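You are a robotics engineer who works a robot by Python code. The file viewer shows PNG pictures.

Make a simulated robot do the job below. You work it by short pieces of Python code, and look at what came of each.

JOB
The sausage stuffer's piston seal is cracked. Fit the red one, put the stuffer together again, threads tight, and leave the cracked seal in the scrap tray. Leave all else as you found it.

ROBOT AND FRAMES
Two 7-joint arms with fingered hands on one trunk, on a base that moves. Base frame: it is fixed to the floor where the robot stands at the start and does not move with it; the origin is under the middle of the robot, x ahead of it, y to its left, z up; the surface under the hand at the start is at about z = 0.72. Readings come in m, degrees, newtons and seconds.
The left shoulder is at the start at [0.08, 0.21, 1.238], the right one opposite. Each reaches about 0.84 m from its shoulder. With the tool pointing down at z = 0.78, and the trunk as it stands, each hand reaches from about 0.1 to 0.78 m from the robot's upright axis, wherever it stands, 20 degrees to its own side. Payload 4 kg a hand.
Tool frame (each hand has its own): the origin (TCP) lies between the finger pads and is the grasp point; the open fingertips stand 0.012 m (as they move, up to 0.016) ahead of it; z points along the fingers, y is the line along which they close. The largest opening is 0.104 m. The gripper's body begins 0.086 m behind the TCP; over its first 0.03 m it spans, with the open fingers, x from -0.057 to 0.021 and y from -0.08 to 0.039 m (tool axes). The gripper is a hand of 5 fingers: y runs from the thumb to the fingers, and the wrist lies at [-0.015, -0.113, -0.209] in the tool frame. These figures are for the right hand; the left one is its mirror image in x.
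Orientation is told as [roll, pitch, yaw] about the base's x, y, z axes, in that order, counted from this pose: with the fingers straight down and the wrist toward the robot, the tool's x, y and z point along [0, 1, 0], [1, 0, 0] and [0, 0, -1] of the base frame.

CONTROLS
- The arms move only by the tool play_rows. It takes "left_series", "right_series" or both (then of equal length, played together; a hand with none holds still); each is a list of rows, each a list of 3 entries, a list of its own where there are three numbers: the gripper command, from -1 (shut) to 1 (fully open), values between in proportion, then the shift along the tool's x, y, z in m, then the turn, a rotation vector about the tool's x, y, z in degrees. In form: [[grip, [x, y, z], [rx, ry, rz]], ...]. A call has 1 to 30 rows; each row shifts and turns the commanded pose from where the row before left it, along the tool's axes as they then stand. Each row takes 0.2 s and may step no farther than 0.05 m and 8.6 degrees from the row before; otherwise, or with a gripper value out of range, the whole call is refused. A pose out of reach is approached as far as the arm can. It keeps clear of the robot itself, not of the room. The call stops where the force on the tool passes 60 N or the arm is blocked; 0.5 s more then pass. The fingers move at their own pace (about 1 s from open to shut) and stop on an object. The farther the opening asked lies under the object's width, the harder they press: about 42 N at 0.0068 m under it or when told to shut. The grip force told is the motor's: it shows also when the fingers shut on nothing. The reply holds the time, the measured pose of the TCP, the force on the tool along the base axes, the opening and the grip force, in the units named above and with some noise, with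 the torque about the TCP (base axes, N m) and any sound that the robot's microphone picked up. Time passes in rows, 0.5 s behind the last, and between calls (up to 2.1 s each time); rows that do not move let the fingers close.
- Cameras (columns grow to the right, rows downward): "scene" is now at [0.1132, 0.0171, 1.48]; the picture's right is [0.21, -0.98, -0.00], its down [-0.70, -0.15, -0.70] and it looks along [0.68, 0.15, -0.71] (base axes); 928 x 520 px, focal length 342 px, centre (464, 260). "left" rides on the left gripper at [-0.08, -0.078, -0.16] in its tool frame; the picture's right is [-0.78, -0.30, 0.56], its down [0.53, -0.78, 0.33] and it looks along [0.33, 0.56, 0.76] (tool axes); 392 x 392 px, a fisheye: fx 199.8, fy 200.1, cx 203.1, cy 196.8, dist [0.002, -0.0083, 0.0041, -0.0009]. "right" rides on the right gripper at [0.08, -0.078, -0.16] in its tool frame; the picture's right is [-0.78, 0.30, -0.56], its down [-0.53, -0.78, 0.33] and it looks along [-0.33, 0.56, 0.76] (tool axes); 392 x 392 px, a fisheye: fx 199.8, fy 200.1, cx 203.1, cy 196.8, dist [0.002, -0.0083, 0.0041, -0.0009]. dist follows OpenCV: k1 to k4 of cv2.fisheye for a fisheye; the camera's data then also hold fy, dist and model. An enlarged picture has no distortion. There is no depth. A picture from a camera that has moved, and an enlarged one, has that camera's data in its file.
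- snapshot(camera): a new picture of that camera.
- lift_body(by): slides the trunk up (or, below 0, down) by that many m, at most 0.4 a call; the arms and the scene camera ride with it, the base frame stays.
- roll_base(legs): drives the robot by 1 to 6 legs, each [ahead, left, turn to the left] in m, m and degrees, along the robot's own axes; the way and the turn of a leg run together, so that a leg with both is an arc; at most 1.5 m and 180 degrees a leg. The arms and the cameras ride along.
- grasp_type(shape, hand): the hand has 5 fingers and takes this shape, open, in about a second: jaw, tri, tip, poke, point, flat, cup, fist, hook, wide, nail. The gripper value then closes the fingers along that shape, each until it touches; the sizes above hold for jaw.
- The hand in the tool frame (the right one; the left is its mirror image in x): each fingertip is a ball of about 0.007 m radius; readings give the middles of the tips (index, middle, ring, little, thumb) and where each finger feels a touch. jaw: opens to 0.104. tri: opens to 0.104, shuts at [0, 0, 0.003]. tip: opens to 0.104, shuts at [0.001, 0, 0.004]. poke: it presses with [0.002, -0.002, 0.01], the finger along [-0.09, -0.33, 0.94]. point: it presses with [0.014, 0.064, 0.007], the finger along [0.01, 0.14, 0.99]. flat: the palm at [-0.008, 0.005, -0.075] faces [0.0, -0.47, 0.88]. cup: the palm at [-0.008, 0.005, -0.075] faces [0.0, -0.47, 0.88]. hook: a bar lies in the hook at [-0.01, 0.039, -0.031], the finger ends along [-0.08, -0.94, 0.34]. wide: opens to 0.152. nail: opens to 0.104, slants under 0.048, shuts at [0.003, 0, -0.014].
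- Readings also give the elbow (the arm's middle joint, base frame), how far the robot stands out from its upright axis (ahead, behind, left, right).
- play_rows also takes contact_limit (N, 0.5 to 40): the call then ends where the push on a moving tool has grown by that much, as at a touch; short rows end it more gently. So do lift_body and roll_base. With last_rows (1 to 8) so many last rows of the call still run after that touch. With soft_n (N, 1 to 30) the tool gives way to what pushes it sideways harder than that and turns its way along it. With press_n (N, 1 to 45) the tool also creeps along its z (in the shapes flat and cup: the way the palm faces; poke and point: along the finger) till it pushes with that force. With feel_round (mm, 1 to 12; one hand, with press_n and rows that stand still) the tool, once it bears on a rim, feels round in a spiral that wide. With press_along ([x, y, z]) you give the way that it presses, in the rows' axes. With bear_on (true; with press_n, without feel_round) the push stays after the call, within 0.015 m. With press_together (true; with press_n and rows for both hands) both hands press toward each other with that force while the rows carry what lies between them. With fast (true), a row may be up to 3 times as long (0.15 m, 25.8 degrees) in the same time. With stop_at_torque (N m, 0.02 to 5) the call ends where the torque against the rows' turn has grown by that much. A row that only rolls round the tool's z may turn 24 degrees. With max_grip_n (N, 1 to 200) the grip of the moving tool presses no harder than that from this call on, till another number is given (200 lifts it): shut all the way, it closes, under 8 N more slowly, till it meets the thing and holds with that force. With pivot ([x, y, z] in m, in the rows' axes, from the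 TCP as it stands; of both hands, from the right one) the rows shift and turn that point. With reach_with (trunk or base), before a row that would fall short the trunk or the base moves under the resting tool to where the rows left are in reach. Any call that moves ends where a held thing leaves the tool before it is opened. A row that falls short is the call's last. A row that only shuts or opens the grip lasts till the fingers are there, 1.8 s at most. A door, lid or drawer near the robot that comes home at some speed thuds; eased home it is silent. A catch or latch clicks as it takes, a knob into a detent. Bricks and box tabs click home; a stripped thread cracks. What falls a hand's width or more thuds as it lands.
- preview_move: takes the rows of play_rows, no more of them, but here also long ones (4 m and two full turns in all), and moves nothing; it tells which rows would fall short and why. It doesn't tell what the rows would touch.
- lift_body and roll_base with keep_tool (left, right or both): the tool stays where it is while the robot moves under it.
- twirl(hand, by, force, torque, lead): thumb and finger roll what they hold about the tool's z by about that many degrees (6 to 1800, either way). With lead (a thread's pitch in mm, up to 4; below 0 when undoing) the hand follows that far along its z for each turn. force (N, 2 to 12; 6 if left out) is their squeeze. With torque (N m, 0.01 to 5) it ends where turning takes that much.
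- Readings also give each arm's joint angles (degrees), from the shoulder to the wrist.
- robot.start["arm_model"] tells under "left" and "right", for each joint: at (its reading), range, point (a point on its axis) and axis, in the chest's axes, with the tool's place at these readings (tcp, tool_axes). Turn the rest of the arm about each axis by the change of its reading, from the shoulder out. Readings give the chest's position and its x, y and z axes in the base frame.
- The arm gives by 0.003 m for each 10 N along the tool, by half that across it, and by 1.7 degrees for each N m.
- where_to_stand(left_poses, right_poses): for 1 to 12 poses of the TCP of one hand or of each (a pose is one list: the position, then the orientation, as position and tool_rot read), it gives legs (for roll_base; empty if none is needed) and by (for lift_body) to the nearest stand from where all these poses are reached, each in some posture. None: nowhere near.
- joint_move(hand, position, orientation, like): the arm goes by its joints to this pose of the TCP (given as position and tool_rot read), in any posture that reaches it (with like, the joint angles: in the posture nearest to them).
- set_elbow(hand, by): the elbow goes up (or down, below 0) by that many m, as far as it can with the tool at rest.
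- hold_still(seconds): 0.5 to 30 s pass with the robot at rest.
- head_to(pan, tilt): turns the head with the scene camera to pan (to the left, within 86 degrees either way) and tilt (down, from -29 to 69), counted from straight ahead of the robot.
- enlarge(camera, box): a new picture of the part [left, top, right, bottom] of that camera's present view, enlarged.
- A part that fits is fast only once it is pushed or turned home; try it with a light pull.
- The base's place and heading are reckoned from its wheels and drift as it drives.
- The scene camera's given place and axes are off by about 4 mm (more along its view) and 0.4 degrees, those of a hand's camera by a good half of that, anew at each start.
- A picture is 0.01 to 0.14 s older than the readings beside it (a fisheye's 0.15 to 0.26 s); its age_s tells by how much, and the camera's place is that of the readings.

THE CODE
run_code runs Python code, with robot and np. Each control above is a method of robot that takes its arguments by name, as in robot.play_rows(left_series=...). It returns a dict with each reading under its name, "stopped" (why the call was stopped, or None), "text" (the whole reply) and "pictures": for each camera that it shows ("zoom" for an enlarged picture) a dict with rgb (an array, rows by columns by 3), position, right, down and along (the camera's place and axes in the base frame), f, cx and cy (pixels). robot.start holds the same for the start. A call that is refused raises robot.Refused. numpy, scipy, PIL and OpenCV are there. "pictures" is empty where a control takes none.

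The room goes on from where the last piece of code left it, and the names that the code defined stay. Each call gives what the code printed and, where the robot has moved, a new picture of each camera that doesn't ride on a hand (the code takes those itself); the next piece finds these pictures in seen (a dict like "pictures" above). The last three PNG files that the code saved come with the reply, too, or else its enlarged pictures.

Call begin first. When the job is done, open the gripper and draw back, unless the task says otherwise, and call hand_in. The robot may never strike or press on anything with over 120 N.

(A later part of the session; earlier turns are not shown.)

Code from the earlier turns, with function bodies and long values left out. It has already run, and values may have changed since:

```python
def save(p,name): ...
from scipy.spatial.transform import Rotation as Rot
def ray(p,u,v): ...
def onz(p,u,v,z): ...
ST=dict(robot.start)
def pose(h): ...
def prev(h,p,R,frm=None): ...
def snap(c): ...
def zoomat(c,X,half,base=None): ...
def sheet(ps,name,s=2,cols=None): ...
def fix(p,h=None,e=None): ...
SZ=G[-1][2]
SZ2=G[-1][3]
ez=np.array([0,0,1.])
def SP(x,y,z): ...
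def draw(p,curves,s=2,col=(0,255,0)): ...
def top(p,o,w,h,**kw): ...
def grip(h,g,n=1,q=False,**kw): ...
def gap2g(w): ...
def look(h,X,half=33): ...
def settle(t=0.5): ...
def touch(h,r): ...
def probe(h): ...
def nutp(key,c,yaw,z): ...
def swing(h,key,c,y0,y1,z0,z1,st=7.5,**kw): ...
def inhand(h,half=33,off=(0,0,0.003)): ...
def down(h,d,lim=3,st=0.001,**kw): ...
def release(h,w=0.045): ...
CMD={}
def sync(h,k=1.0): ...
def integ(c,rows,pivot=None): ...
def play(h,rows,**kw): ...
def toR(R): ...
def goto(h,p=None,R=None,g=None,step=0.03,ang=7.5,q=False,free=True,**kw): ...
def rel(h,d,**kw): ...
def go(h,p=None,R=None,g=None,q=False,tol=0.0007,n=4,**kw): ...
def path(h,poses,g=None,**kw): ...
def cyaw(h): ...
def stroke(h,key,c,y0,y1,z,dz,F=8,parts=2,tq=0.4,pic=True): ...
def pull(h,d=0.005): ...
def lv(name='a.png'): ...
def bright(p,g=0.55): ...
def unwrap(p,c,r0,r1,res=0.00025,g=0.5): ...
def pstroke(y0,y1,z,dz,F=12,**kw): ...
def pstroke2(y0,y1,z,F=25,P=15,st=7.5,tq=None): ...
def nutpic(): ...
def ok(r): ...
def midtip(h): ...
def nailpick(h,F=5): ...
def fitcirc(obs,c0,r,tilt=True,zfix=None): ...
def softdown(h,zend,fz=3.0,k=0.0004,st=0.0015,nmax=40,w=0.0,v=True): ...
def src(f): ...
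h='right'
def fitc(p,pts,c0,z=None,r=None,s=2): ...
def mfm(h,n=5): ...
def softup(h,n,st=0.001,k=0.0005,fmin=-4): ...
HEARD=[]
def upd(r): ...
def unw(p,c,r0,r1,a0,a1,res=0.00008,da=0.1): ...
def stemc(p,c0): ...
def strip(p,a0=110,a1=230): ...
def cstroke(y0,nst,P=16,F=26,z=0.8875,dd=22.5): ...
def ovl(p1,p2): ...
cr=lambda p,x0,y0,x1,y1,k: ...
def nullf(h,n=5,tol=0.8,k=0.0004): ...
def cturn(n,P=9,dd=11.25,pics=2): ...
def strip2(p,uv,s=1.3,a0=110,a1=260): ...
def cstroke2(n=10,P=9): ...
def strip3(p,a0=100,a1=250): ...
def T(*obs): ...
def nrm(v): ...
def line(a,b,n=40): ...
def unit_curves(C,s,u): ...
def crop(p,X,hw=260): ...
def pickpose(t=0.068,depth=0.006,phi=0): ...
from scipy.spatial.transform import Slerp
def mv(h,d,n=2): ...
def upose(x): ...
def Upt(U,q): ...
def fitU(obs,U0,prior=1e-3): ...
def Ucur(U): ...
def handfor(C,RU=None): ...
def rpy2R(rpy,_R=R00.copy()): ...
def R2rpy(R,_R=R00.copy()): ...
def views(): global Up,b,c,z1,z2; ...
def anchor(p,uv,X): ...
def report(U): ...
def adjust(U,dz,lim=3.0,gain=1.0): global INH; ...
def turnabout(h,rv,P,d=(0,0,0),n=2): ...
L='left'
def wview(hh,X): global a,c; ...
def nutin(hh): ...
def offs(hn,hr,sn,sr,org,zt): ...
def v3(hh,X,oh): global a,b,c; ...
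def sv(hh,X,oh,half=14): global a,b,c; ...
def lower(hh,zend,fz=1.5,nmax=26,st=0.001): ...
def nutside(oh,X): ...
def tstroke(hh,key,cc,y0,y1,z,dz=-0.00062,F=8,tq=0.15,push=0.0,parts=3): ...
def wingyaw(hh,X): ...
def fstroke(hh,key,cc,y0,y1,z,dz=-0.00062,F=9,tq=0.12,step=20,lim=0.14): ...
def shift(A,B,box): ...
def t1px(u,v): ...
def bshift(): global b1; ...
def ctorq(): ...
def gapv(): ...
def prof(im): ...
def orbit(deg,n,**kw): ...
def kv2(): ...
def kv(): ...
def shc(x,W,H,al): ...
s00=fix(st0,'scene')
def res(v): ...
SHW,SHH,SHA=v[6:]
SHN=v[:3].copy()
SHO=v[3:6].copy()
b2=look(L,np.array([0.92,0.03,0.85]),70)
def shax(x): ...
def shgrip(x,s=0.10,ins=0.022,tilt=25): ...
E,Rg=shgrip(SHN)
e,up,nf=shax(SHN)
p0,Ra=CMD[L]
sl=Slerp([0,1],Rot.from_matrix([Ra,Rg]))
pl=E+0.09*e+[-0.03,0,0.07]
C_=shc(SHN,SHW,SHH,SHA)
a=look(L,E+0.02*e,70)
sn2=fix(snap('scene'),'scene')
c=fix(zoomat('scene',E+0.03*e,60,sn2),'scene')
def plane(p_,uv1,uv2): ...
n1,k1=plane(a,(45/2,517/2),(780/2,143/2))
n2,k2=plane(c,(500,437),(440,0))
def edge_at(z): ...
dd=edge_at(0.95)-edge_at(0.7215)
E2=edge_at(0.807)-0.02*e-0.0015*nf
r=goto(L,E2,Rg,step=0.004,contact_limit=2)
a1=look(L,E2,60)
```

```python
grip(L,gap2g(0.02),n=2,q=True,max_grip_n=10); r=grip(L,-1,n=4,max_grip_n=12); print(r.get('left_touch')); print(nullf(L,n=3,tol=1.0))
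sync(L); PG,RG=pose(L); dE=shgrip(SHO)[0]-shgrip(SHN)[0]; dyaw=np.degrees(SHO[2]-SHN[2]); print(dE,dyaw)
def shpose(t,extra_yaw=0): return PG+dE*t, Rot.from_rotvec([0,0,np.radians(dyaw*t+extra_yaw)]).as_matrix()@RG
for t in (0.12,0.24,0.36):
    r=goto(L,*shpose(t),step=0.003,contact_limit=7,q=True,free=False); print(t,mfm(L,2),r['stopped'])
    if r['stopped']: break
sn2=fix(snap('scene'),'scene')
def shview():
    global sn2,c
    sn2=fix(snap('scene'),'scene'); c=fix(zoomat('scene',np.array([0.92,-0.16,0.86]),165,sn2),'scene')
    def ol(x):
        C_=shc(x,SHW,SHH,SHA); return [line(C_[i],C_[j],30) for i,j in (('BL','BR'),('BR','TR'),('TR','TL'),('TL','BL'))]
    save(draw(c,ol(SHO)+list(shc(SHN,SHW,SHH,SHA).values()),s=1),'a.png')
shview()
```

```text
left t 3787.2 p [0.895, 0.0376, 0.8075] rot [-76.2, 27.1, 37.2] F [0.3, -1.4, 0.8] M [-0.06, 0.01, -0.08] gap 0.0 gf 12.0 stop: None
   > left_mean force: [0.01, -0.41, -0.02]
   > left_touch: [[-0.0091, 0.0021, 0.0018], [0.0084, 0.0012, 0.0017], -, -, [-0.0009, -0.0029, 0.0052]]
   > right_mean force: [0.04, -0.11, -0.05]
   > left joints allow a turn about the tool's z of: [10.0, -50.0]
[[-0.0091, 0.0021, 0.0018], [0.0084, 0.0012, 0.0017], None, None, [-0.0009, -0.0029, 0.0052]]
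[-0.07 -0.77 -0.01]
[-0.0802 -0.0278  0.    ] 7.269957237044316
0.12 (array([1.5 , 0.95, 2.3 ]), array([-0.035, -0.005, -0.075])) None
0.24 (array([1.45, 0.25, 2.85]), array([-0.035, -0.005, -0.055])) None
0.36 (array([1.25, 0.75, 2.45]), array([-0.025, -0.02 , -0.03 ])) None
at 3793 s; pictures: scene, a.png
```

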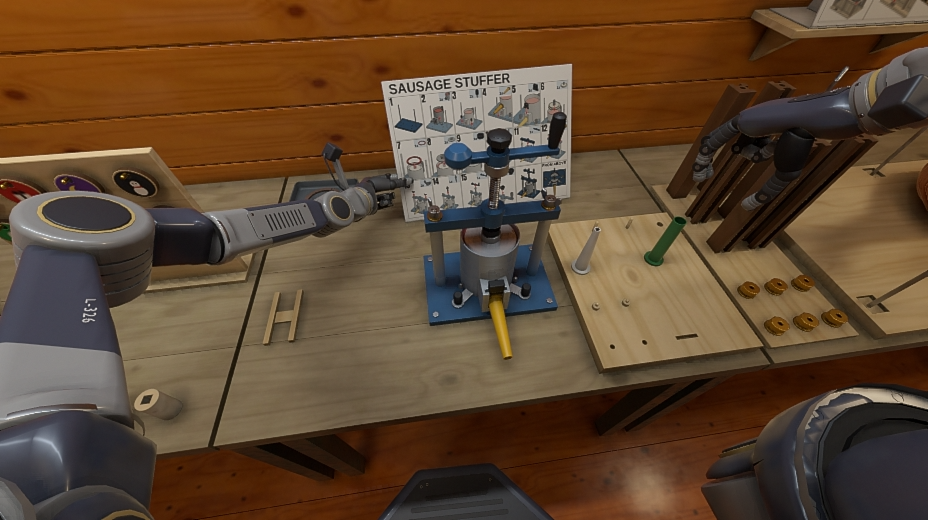

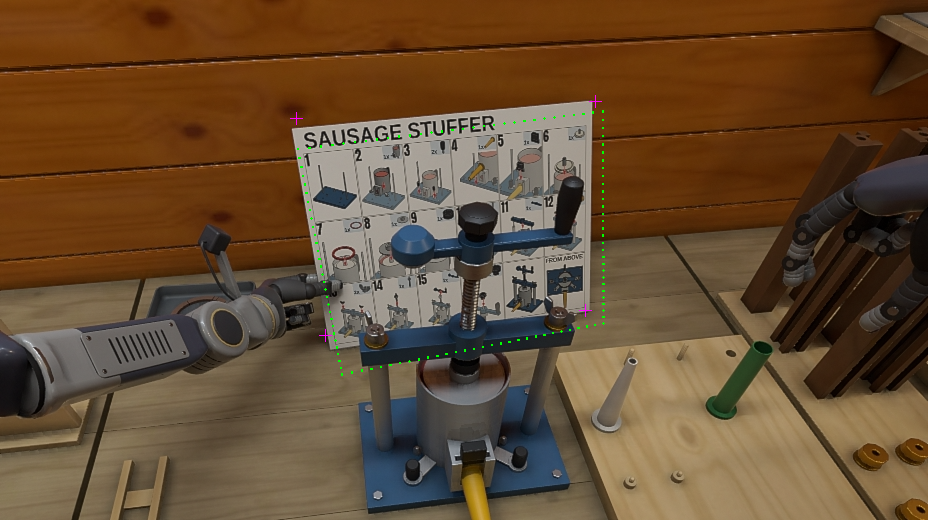

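```python
PG=PG+[0,0,0.0015]
for t,ey_ in ((0.5,-3),(0.65,-6),(0.8,-8),(0.92,-9),(1.0,-9)):
    r=goto(L,*shpose(t,ey_),step=0.003,ang=1,contact_limit=7,q=True,free=False); print(t,mfm(L,2),r['stopped'],ST['left_elbow'])
    if r['stopped']: break
shview(); print(ST['left_touch'],ST['left_joint angles'])
```

```text
0.5 (array([-0.05, -0.85, -0.15]), array([-0.005,  0.01 , -0.01 ])) None [0.4405, 0.2671, 1.0549]
0.65 (array([-0.25,  0.8 ,  0.6 ]), array([-0.025,  0.005, -0.015])) None [0.4343, 0.2758, 1.0517]
0.8 (array([ 1.35, -0.15,  1.2 ]), array([-0.06 , -0.005,  0.01 ])) None [0.4338, 0.2783, 1.0567]
0.92 (array([ 0.9 , -0.5 , -0.05]), array([-0.045, -0.005,  0.005])) None [0.4268, 0.2816, 1.0561]
1.0 (array([-0.1 ,  0.55, -0.2 ]), array([ 0.005,  0.01 , -0.025])) None [0.4292, 0.2807, 1.067]
[[-0.0083, 0.0009, 0.0019], [0.0104, 0.0013, 0.0035], None, None, [0.0007, -0.0021, 0.0044]] [27.3, 85.3, -125.3, 68.9, 146.8, 12.2, 62.6]
at 3803 s; pictures: scene, a.png
```

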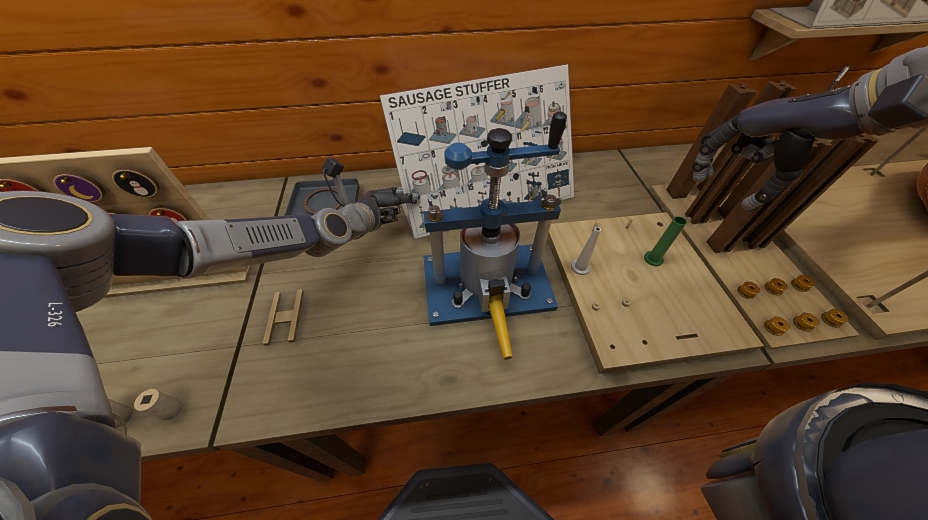

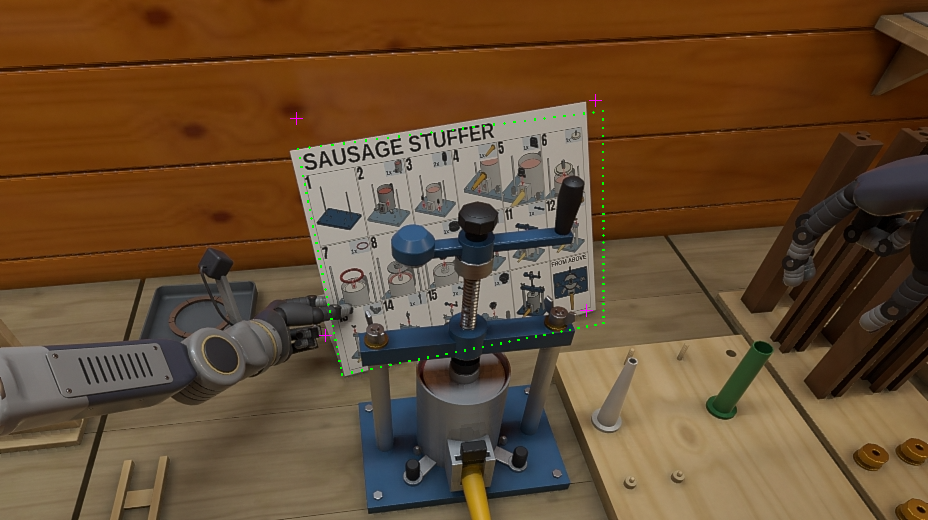

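```python
grip(L,-1,n=3,max_grip_n=30,q=True)
for ey_ in (-14,-19,-24,-29,-34):
    r=goto(L,*shpose(1.0,ey_),step=0.003,ang=1.5,contact_limit=7,q=True,free=False); print(ey_,mfm(L,2),r['stopped'],ST['left_elbow'],ST['left_finger_gap'])
    if r['stopped'] or 'out of reach' in r['text']: break
shview(); print(ST['left_touch'],ST['left_joint angles'])
```

```text
-14 (array([ 0.05, -0.45,  0.15]), array([-0.045,  0.045,  0.045])) None [0.4136, 0.2979, 1.0279] 0.0001
-19 (array([-0.15,  0.3 ,  0.6 ]), array([-0.075, -0.01 ,  0.08 ])) None [0.4016, 0.3031, 0.991] 0.0001
-24 (array([ 0.5,  1. , -0.3]), array([-0.09 , -0.015,  0.1  ])) None [0.3958, 0.2952, 0.9704] 0.0001
-29 (array([ 0.2 , -0.15, -0.35]), array([-0.055, -0.005,  0.145])) None [0.402, 0.2881, 0.9589] 0.0001
-34 (array([ 0.2 , -0.9 ,  0.15]), array([-0.055,  0.005,  0.155])) None [0.4063, 0.2758, 0.9529] 0.0001
[[-0.0056, 0.0003, 0.0044], [0.0085, -0.0005, 0.004], None, None, [0.0006, -0.003, 0.0019]] [27.6, 66.1, -84.3, 43.6, 133.9, -37.4, 27.0]
at 3813 s; pictures: scene, a.png
```

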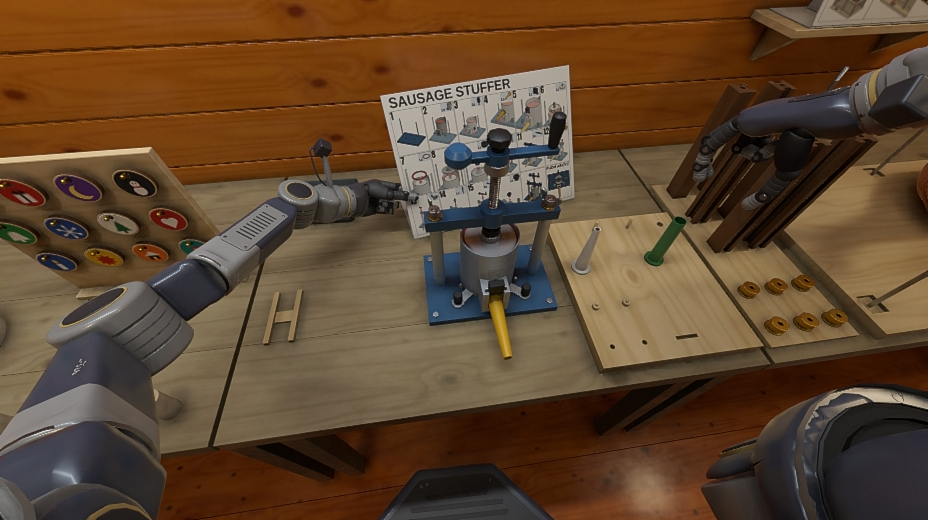

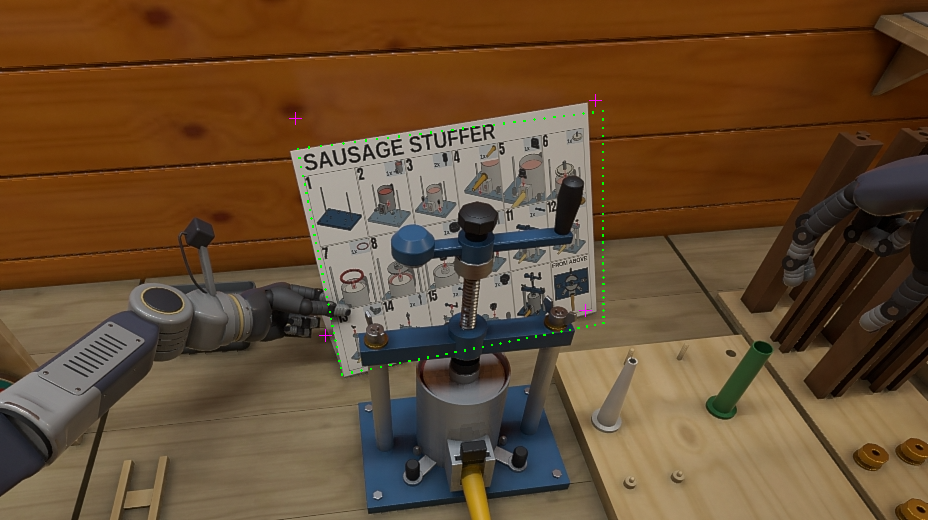

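```python
for ey_ in (-37.5,-41):
    r=goto(L,*shpose(1.0,ey_),step=0.003,ang=1.0,contact_limit=6,q=True,free=False); print(ey_,mfm(L,2),r['stopped'],ST['left_elbow'],ST['left_finger_gap'])
    if r['stopped'] or 'out of reach' in r['text']: break
shview(); print(ST['left_touch'],ST['left_joint angles'])
```

```text
-37.5 (array([ 0.4,  0.4, -0.4]), array([-0.035,  0.015,  0.215])) None [0.4143, 0.2634, 0.9563] 0.0001
-41 (array([ 0.15,  0.05, -0.1 ]), array([0.   , 0.06 , 0.135])) None [0.4252, 0.2489, 0.9572] 0.0001
[[-0.011, 0.0025, 0.0039], [0.0092, -0.0005, 0.0061], None, None, [0.001, -0.0025, 0.0023]] [22.1, 67.2, -79.7, 32.0, 136.4, -49.7, 19.0]
at 3817 s; pictures: scene, a.png
```

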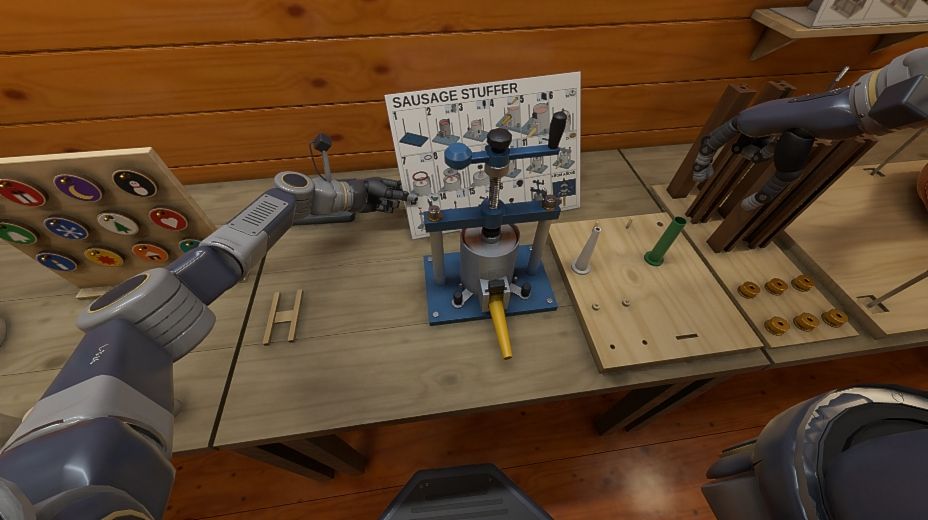

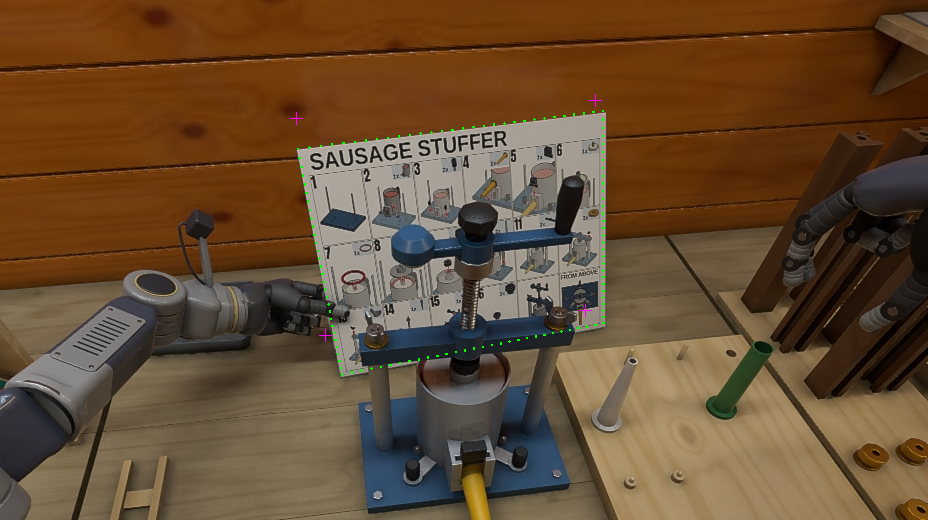

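```python
grip(L,-1,n=2,max_grip_n=5,q=True)
play(L,[[gap2g(x),[0,0,0],[0,0,0]] for x in (0.01,0.018,0.028,0.04,0.055,0.055)]); settle(); sync(L)
eO,upO,nfO=shax(SHO); p=pose(L)[0]
ok(goto(L,p+0.045*eO+0.015*upO,step=0.004,contact_limit=2.5,q=True))
ok(goto(L,p+0.07*eO+[-0.02,0,0.07],step=0.008,contact_limit=4,q=True))
p0,Ra=CMD[L]; Rn=toR([-20,-20,-20]); sl=Slerp([0,1],Rot.from_matrix([Ra,Rn])); pl=np.array([0.60,0.12,0.98])
for t in (0.34,0.67,1.0):
    ok(goto(L,p0+(pl-p0)*t+[0,0,0.03*np.sin(np.pi*t)],sl(t).as_matrix(),q=True,ang=5,contact_limit=5)); print(ST['left_elbow'],ST['left_joint angles'])
shview()
r=upd(robot.lift_body(by=1.238-ST['chest position'][2],keep_tool='both')); sync(h); sync(L); print(ST['chest position'],r['stopped'],ST['right_elbow'],ST['left_elbow'],HEARD)
```

```text
[0.3254, 0.3688, 1.0321] [53.0, 82.2, -84.5, 73.5, 125.3, -48.4, 23.5]
[0.2717, 0.3929, 1.0608] [64.3, 87.2, -81.8, 91.6, 116.2, -45.6, 15.5]
[0.2085, 0.4053, 1.0657] [76.7, 87.2, -79.5, 108.1, 107.5, -42.7, 2.7]
[0.1345, -0.1117, 1.2363] None [0.2441, -0.575, 1.0948] [0.1923, 0.3849, 1.1283] [(3321.7, 'pop'), (3360.6, 'snap')]
at 3846 s; pictures: scene, a.png
```

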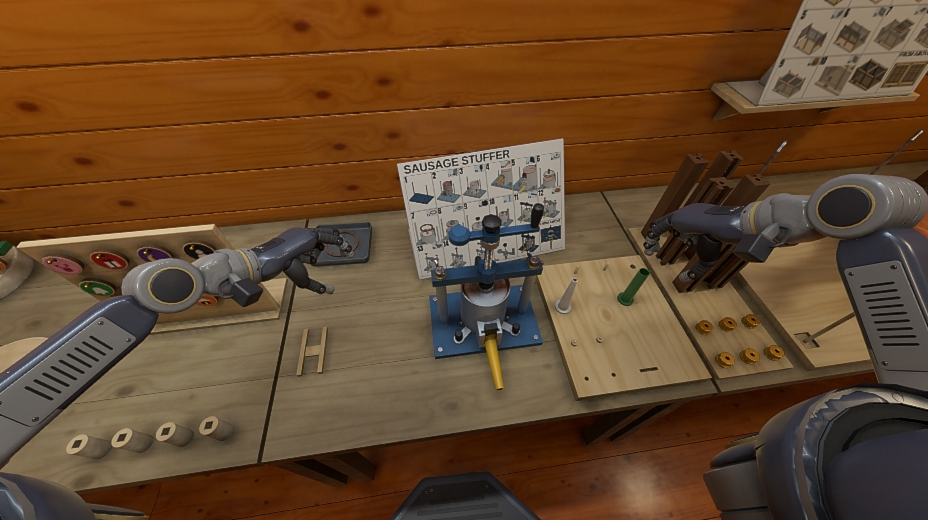

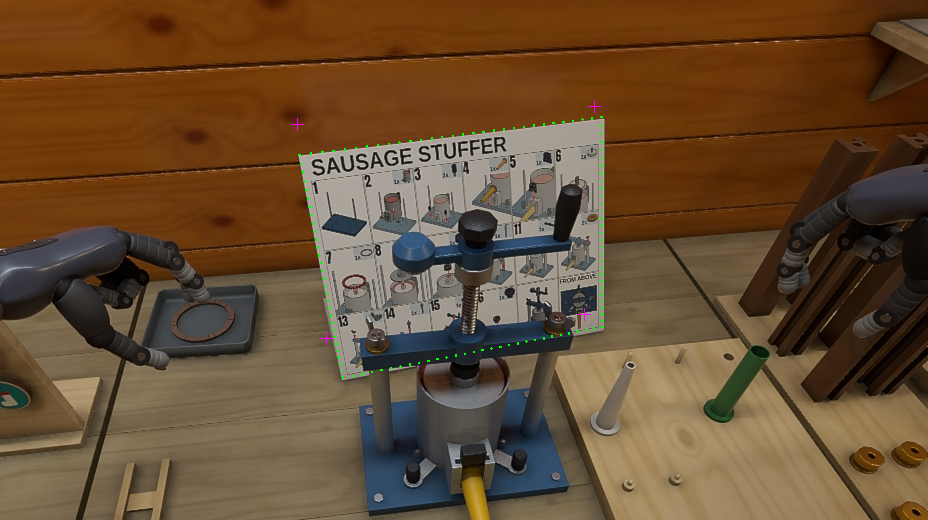

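```python
grip(L,1,n=3,q=True,max_grip_n=200); grip(h,1,n=3,q=True,max_grip_n=200)
ok(goto(L,[0.54,0.13,0.97],[-20,-20,-20],q=True)); ok(goto(h,[0.60,-0.44,0.98],[18,-20,35],q=True)); settle()
Xc=SP(-0.02,0,0.90); a=look(h,Xc,85); b=look(L,Xc,85)
sheet([bright(b,0.7),bright(a,0.7)],'a.png',2)
ok(goto(L,[0.45,0.22,1.08],[0,-10,-10],q=True)); ok(goto(h,[0.47,-0.48,1.08],[0,-10,20],q=True)); settle()
sn2=fix(snap('scene'),'scene'); Xt=np.array([0.72,-0.05,0.725])
A_=top(bright(s00,0.7),Xt,1.7,0.8,res=0.001,grid=0); B_=top(bright(sn2,0.7),Xt,1.7,0.8,res=0.001,grid=0)
sheet([A_,B_],'b.png',1,1)
```

```text
at 3872 s; pictures: scene, a.png, b.png
```

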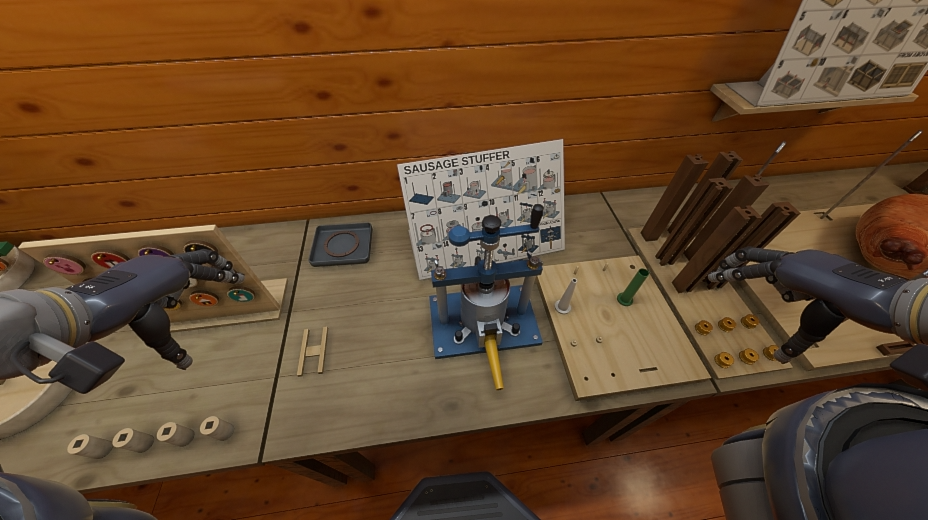

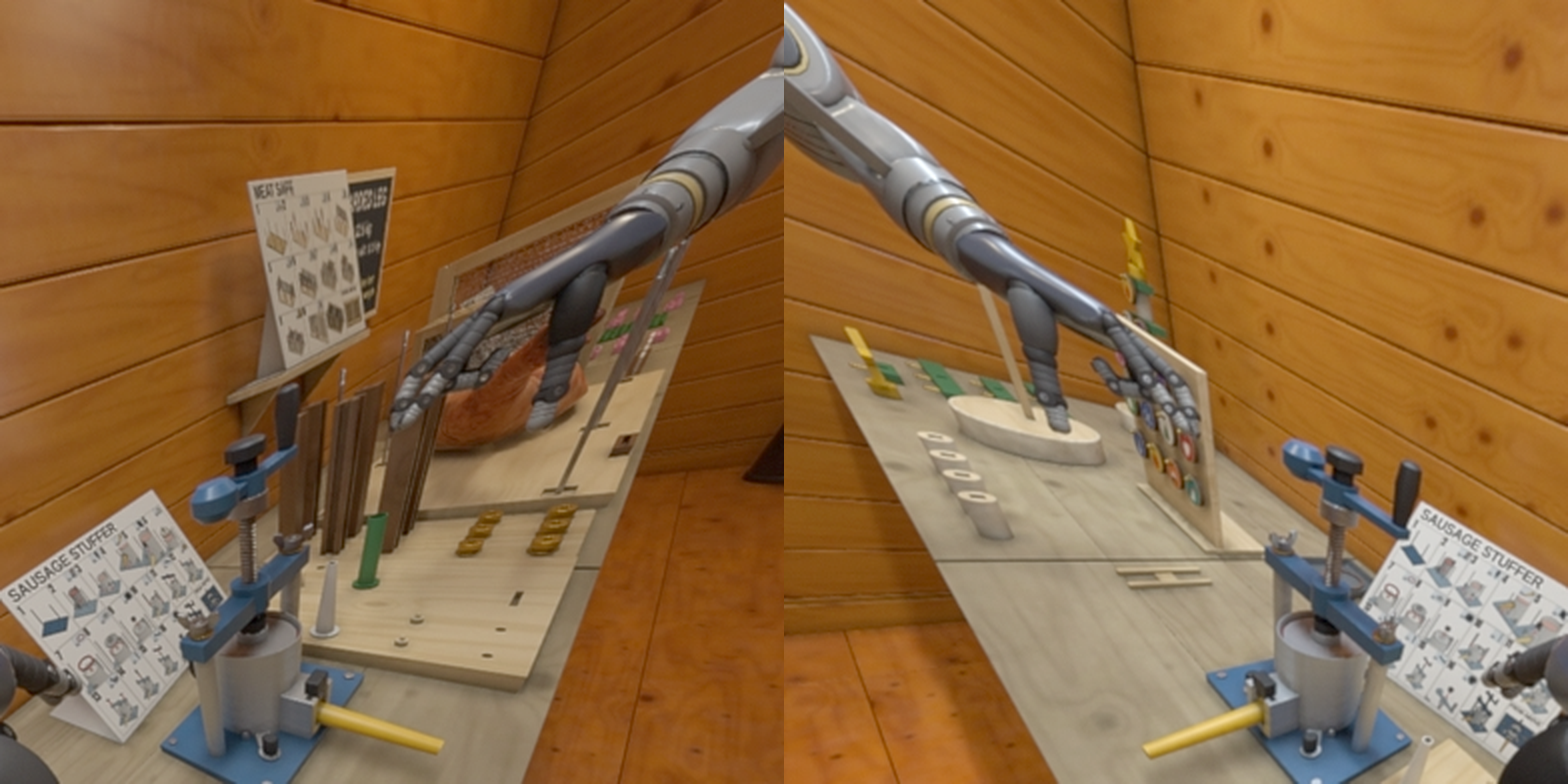

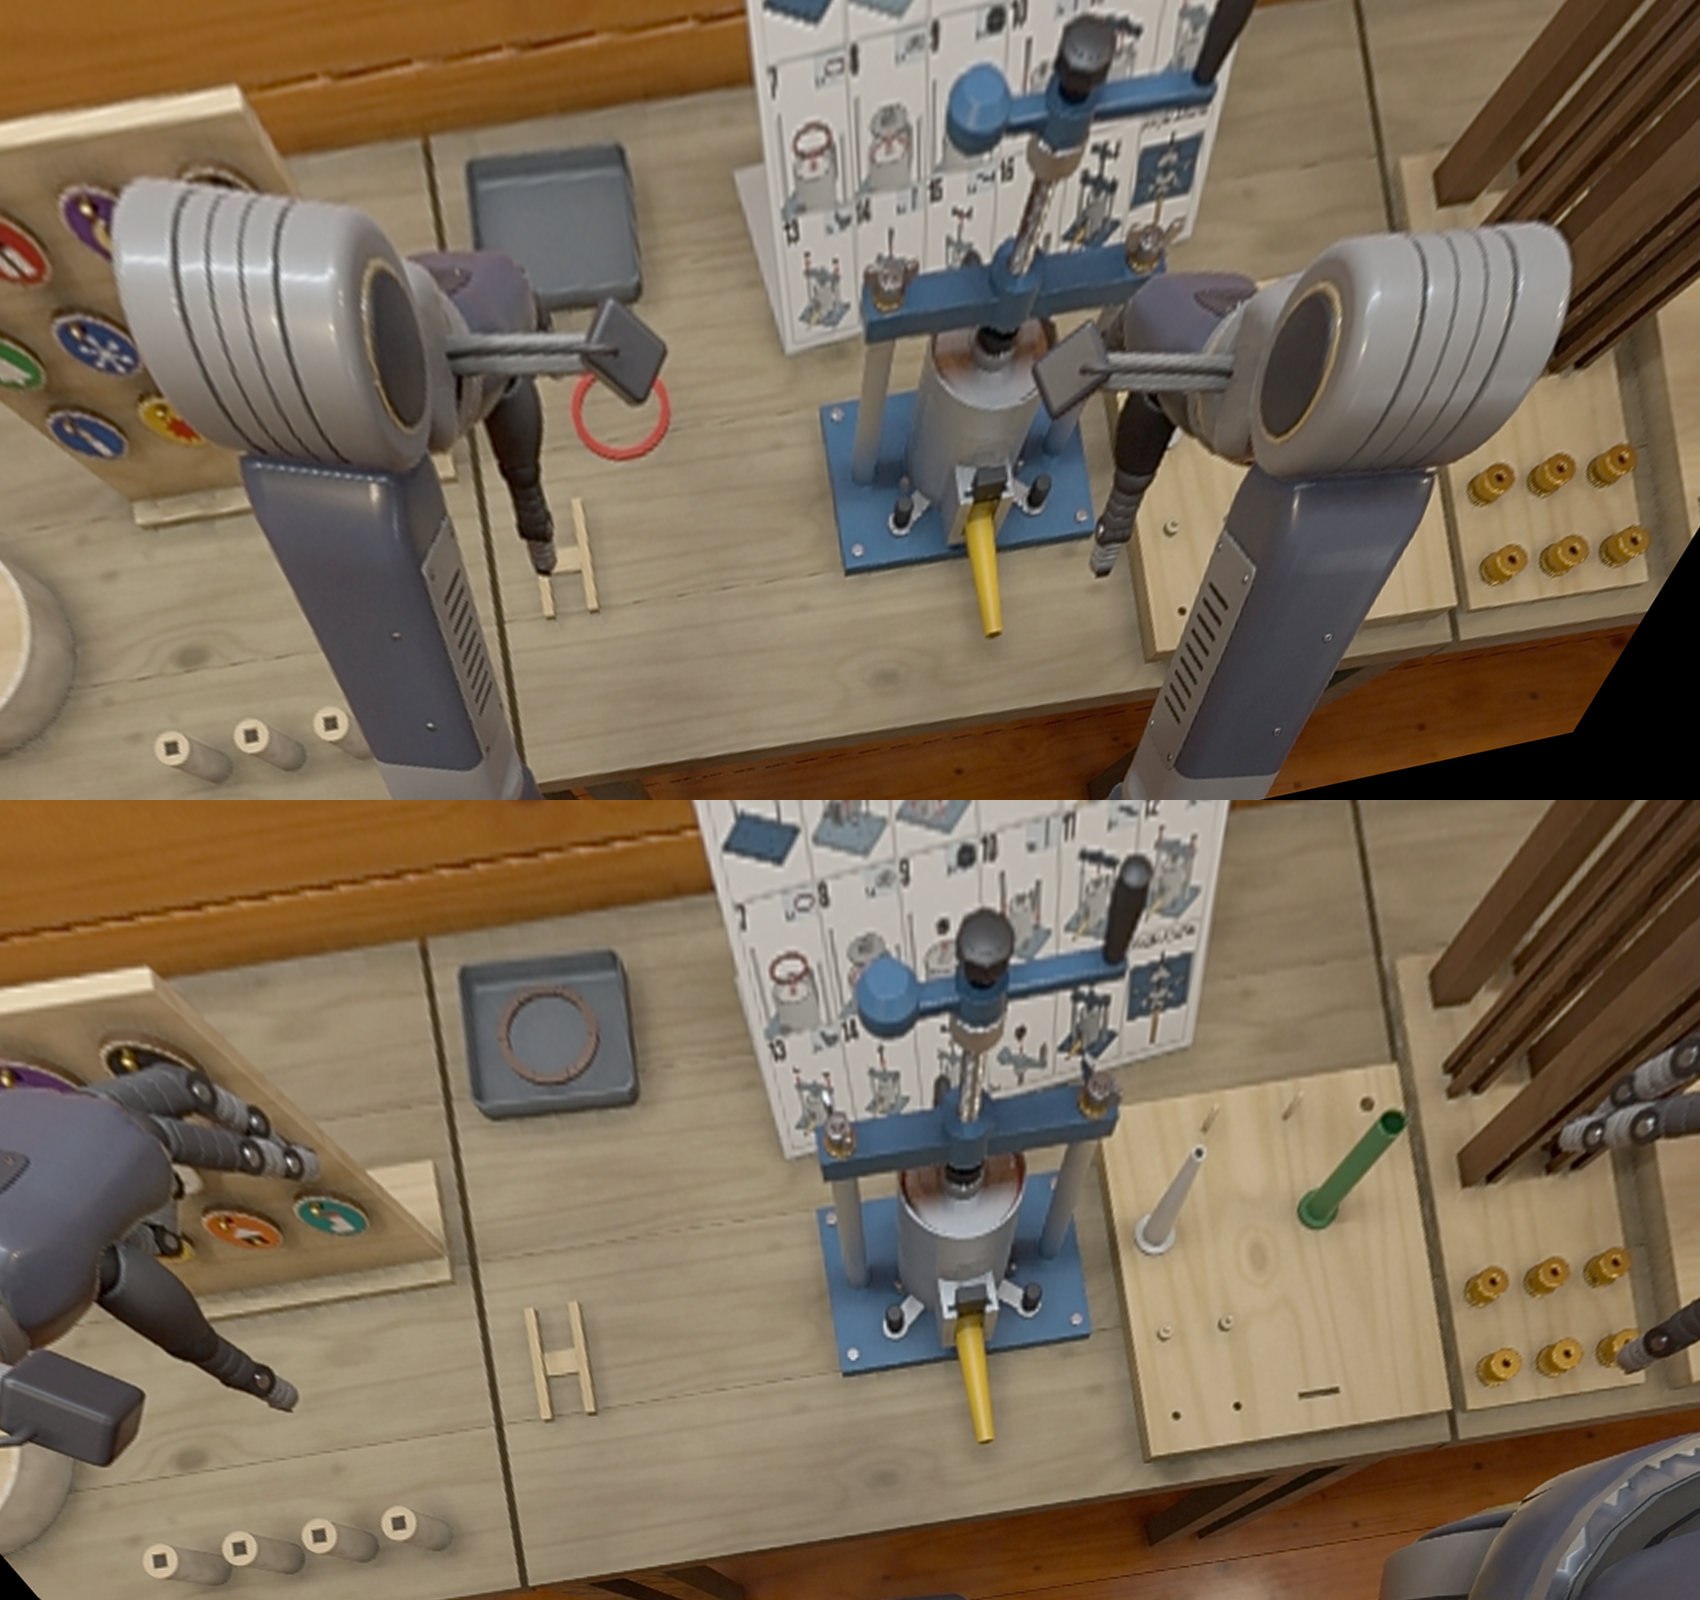

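```python
c=fix(zoomat('scene',SP(-0.03,0,0.79),89,sn2),'scene'); c2=fix(zoomat('scene',SP(0,0,0.96),89,sn2),'scene')
Xa=SP(-0.04,0,0.76); A_=top(bright(SZ2,0.7),Xa,0.26,0.17,res=0.0003,grid=0); B_=top(bright(c,0.7),Xa,0.26,0.17,res=0.0003,grid=0)
Xb=SP(0.02,0,0.93); C_=top(bright(SZ,0.7),Xb,0.26,0.17,res=0.0003,grid=0); D_=top(bright(c2,0.7),Xb,0.26,0.17,res=0.0003,grid=0)
sheet([A_,B_,C_,D_],'a.png',1,2)
tz=fix(zoomat('scene',np.array([0.885,0.25,0.73]),43,sn2),'scene'); save(bright(tz,0.7),'b.png')
print(HEARD, ST['left_finger_gap'], ST['right_finger_gap'], ST['left_position'], ST['right_position'])
```

```text
[(3321.7, 'pop'), (3360.6, 'snap')] 0.0968 0.0966 [0.4521, 0.2202, 1.0813] [0.4688, -0.4795, 1.0817]
at 3877 s; pictures: a.png, b.png
```

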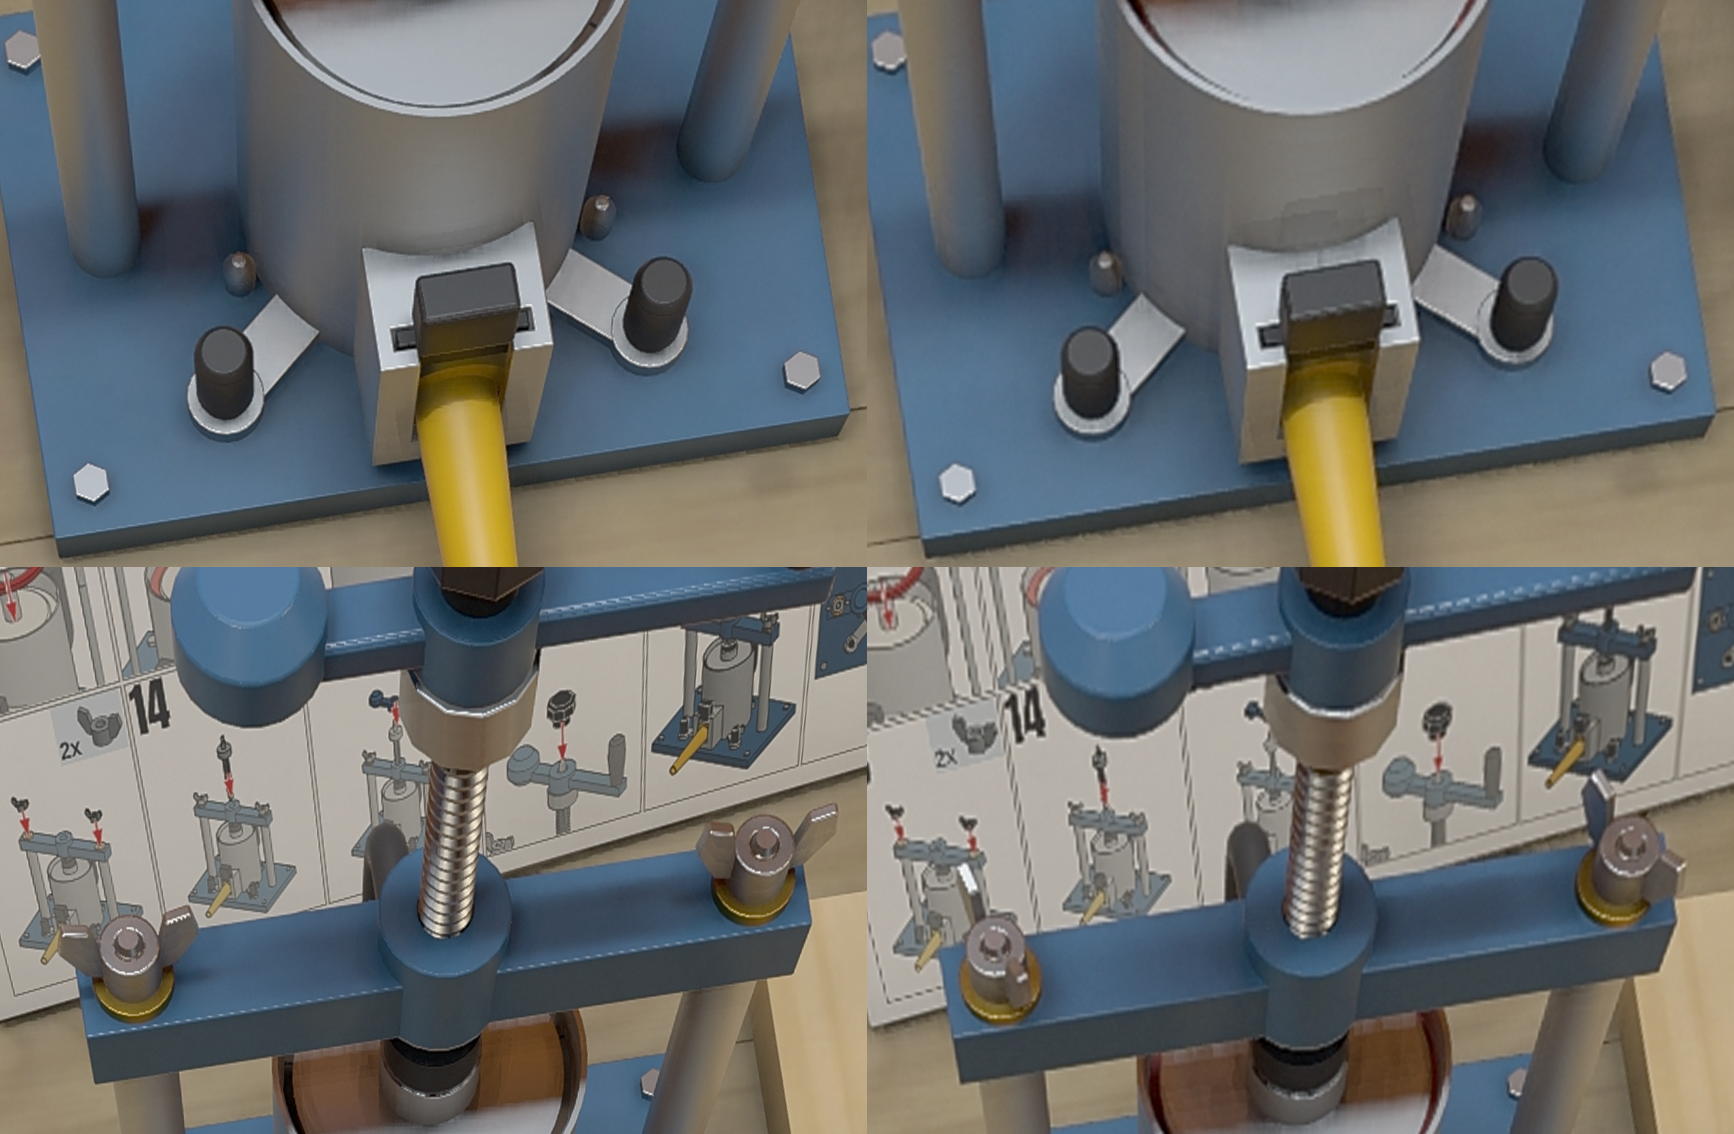

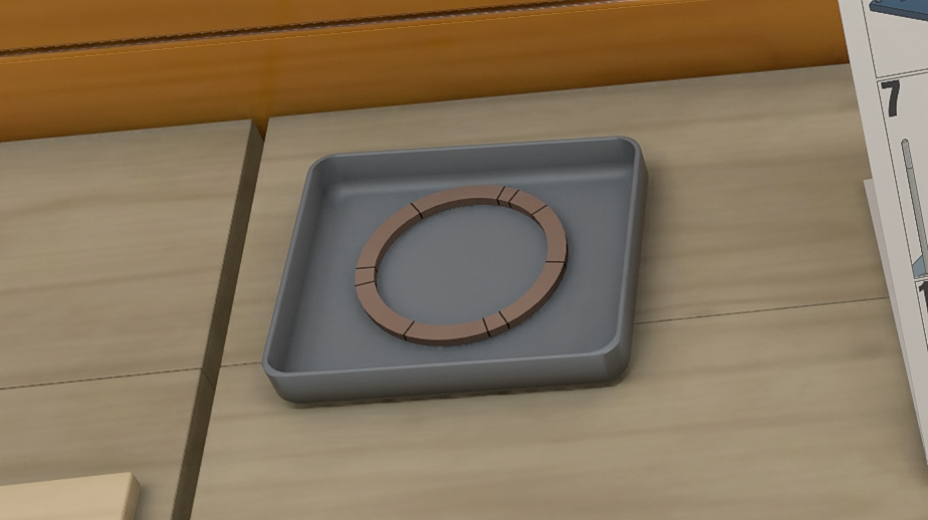

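Request:
hand_in()

```text
Handed in.
```

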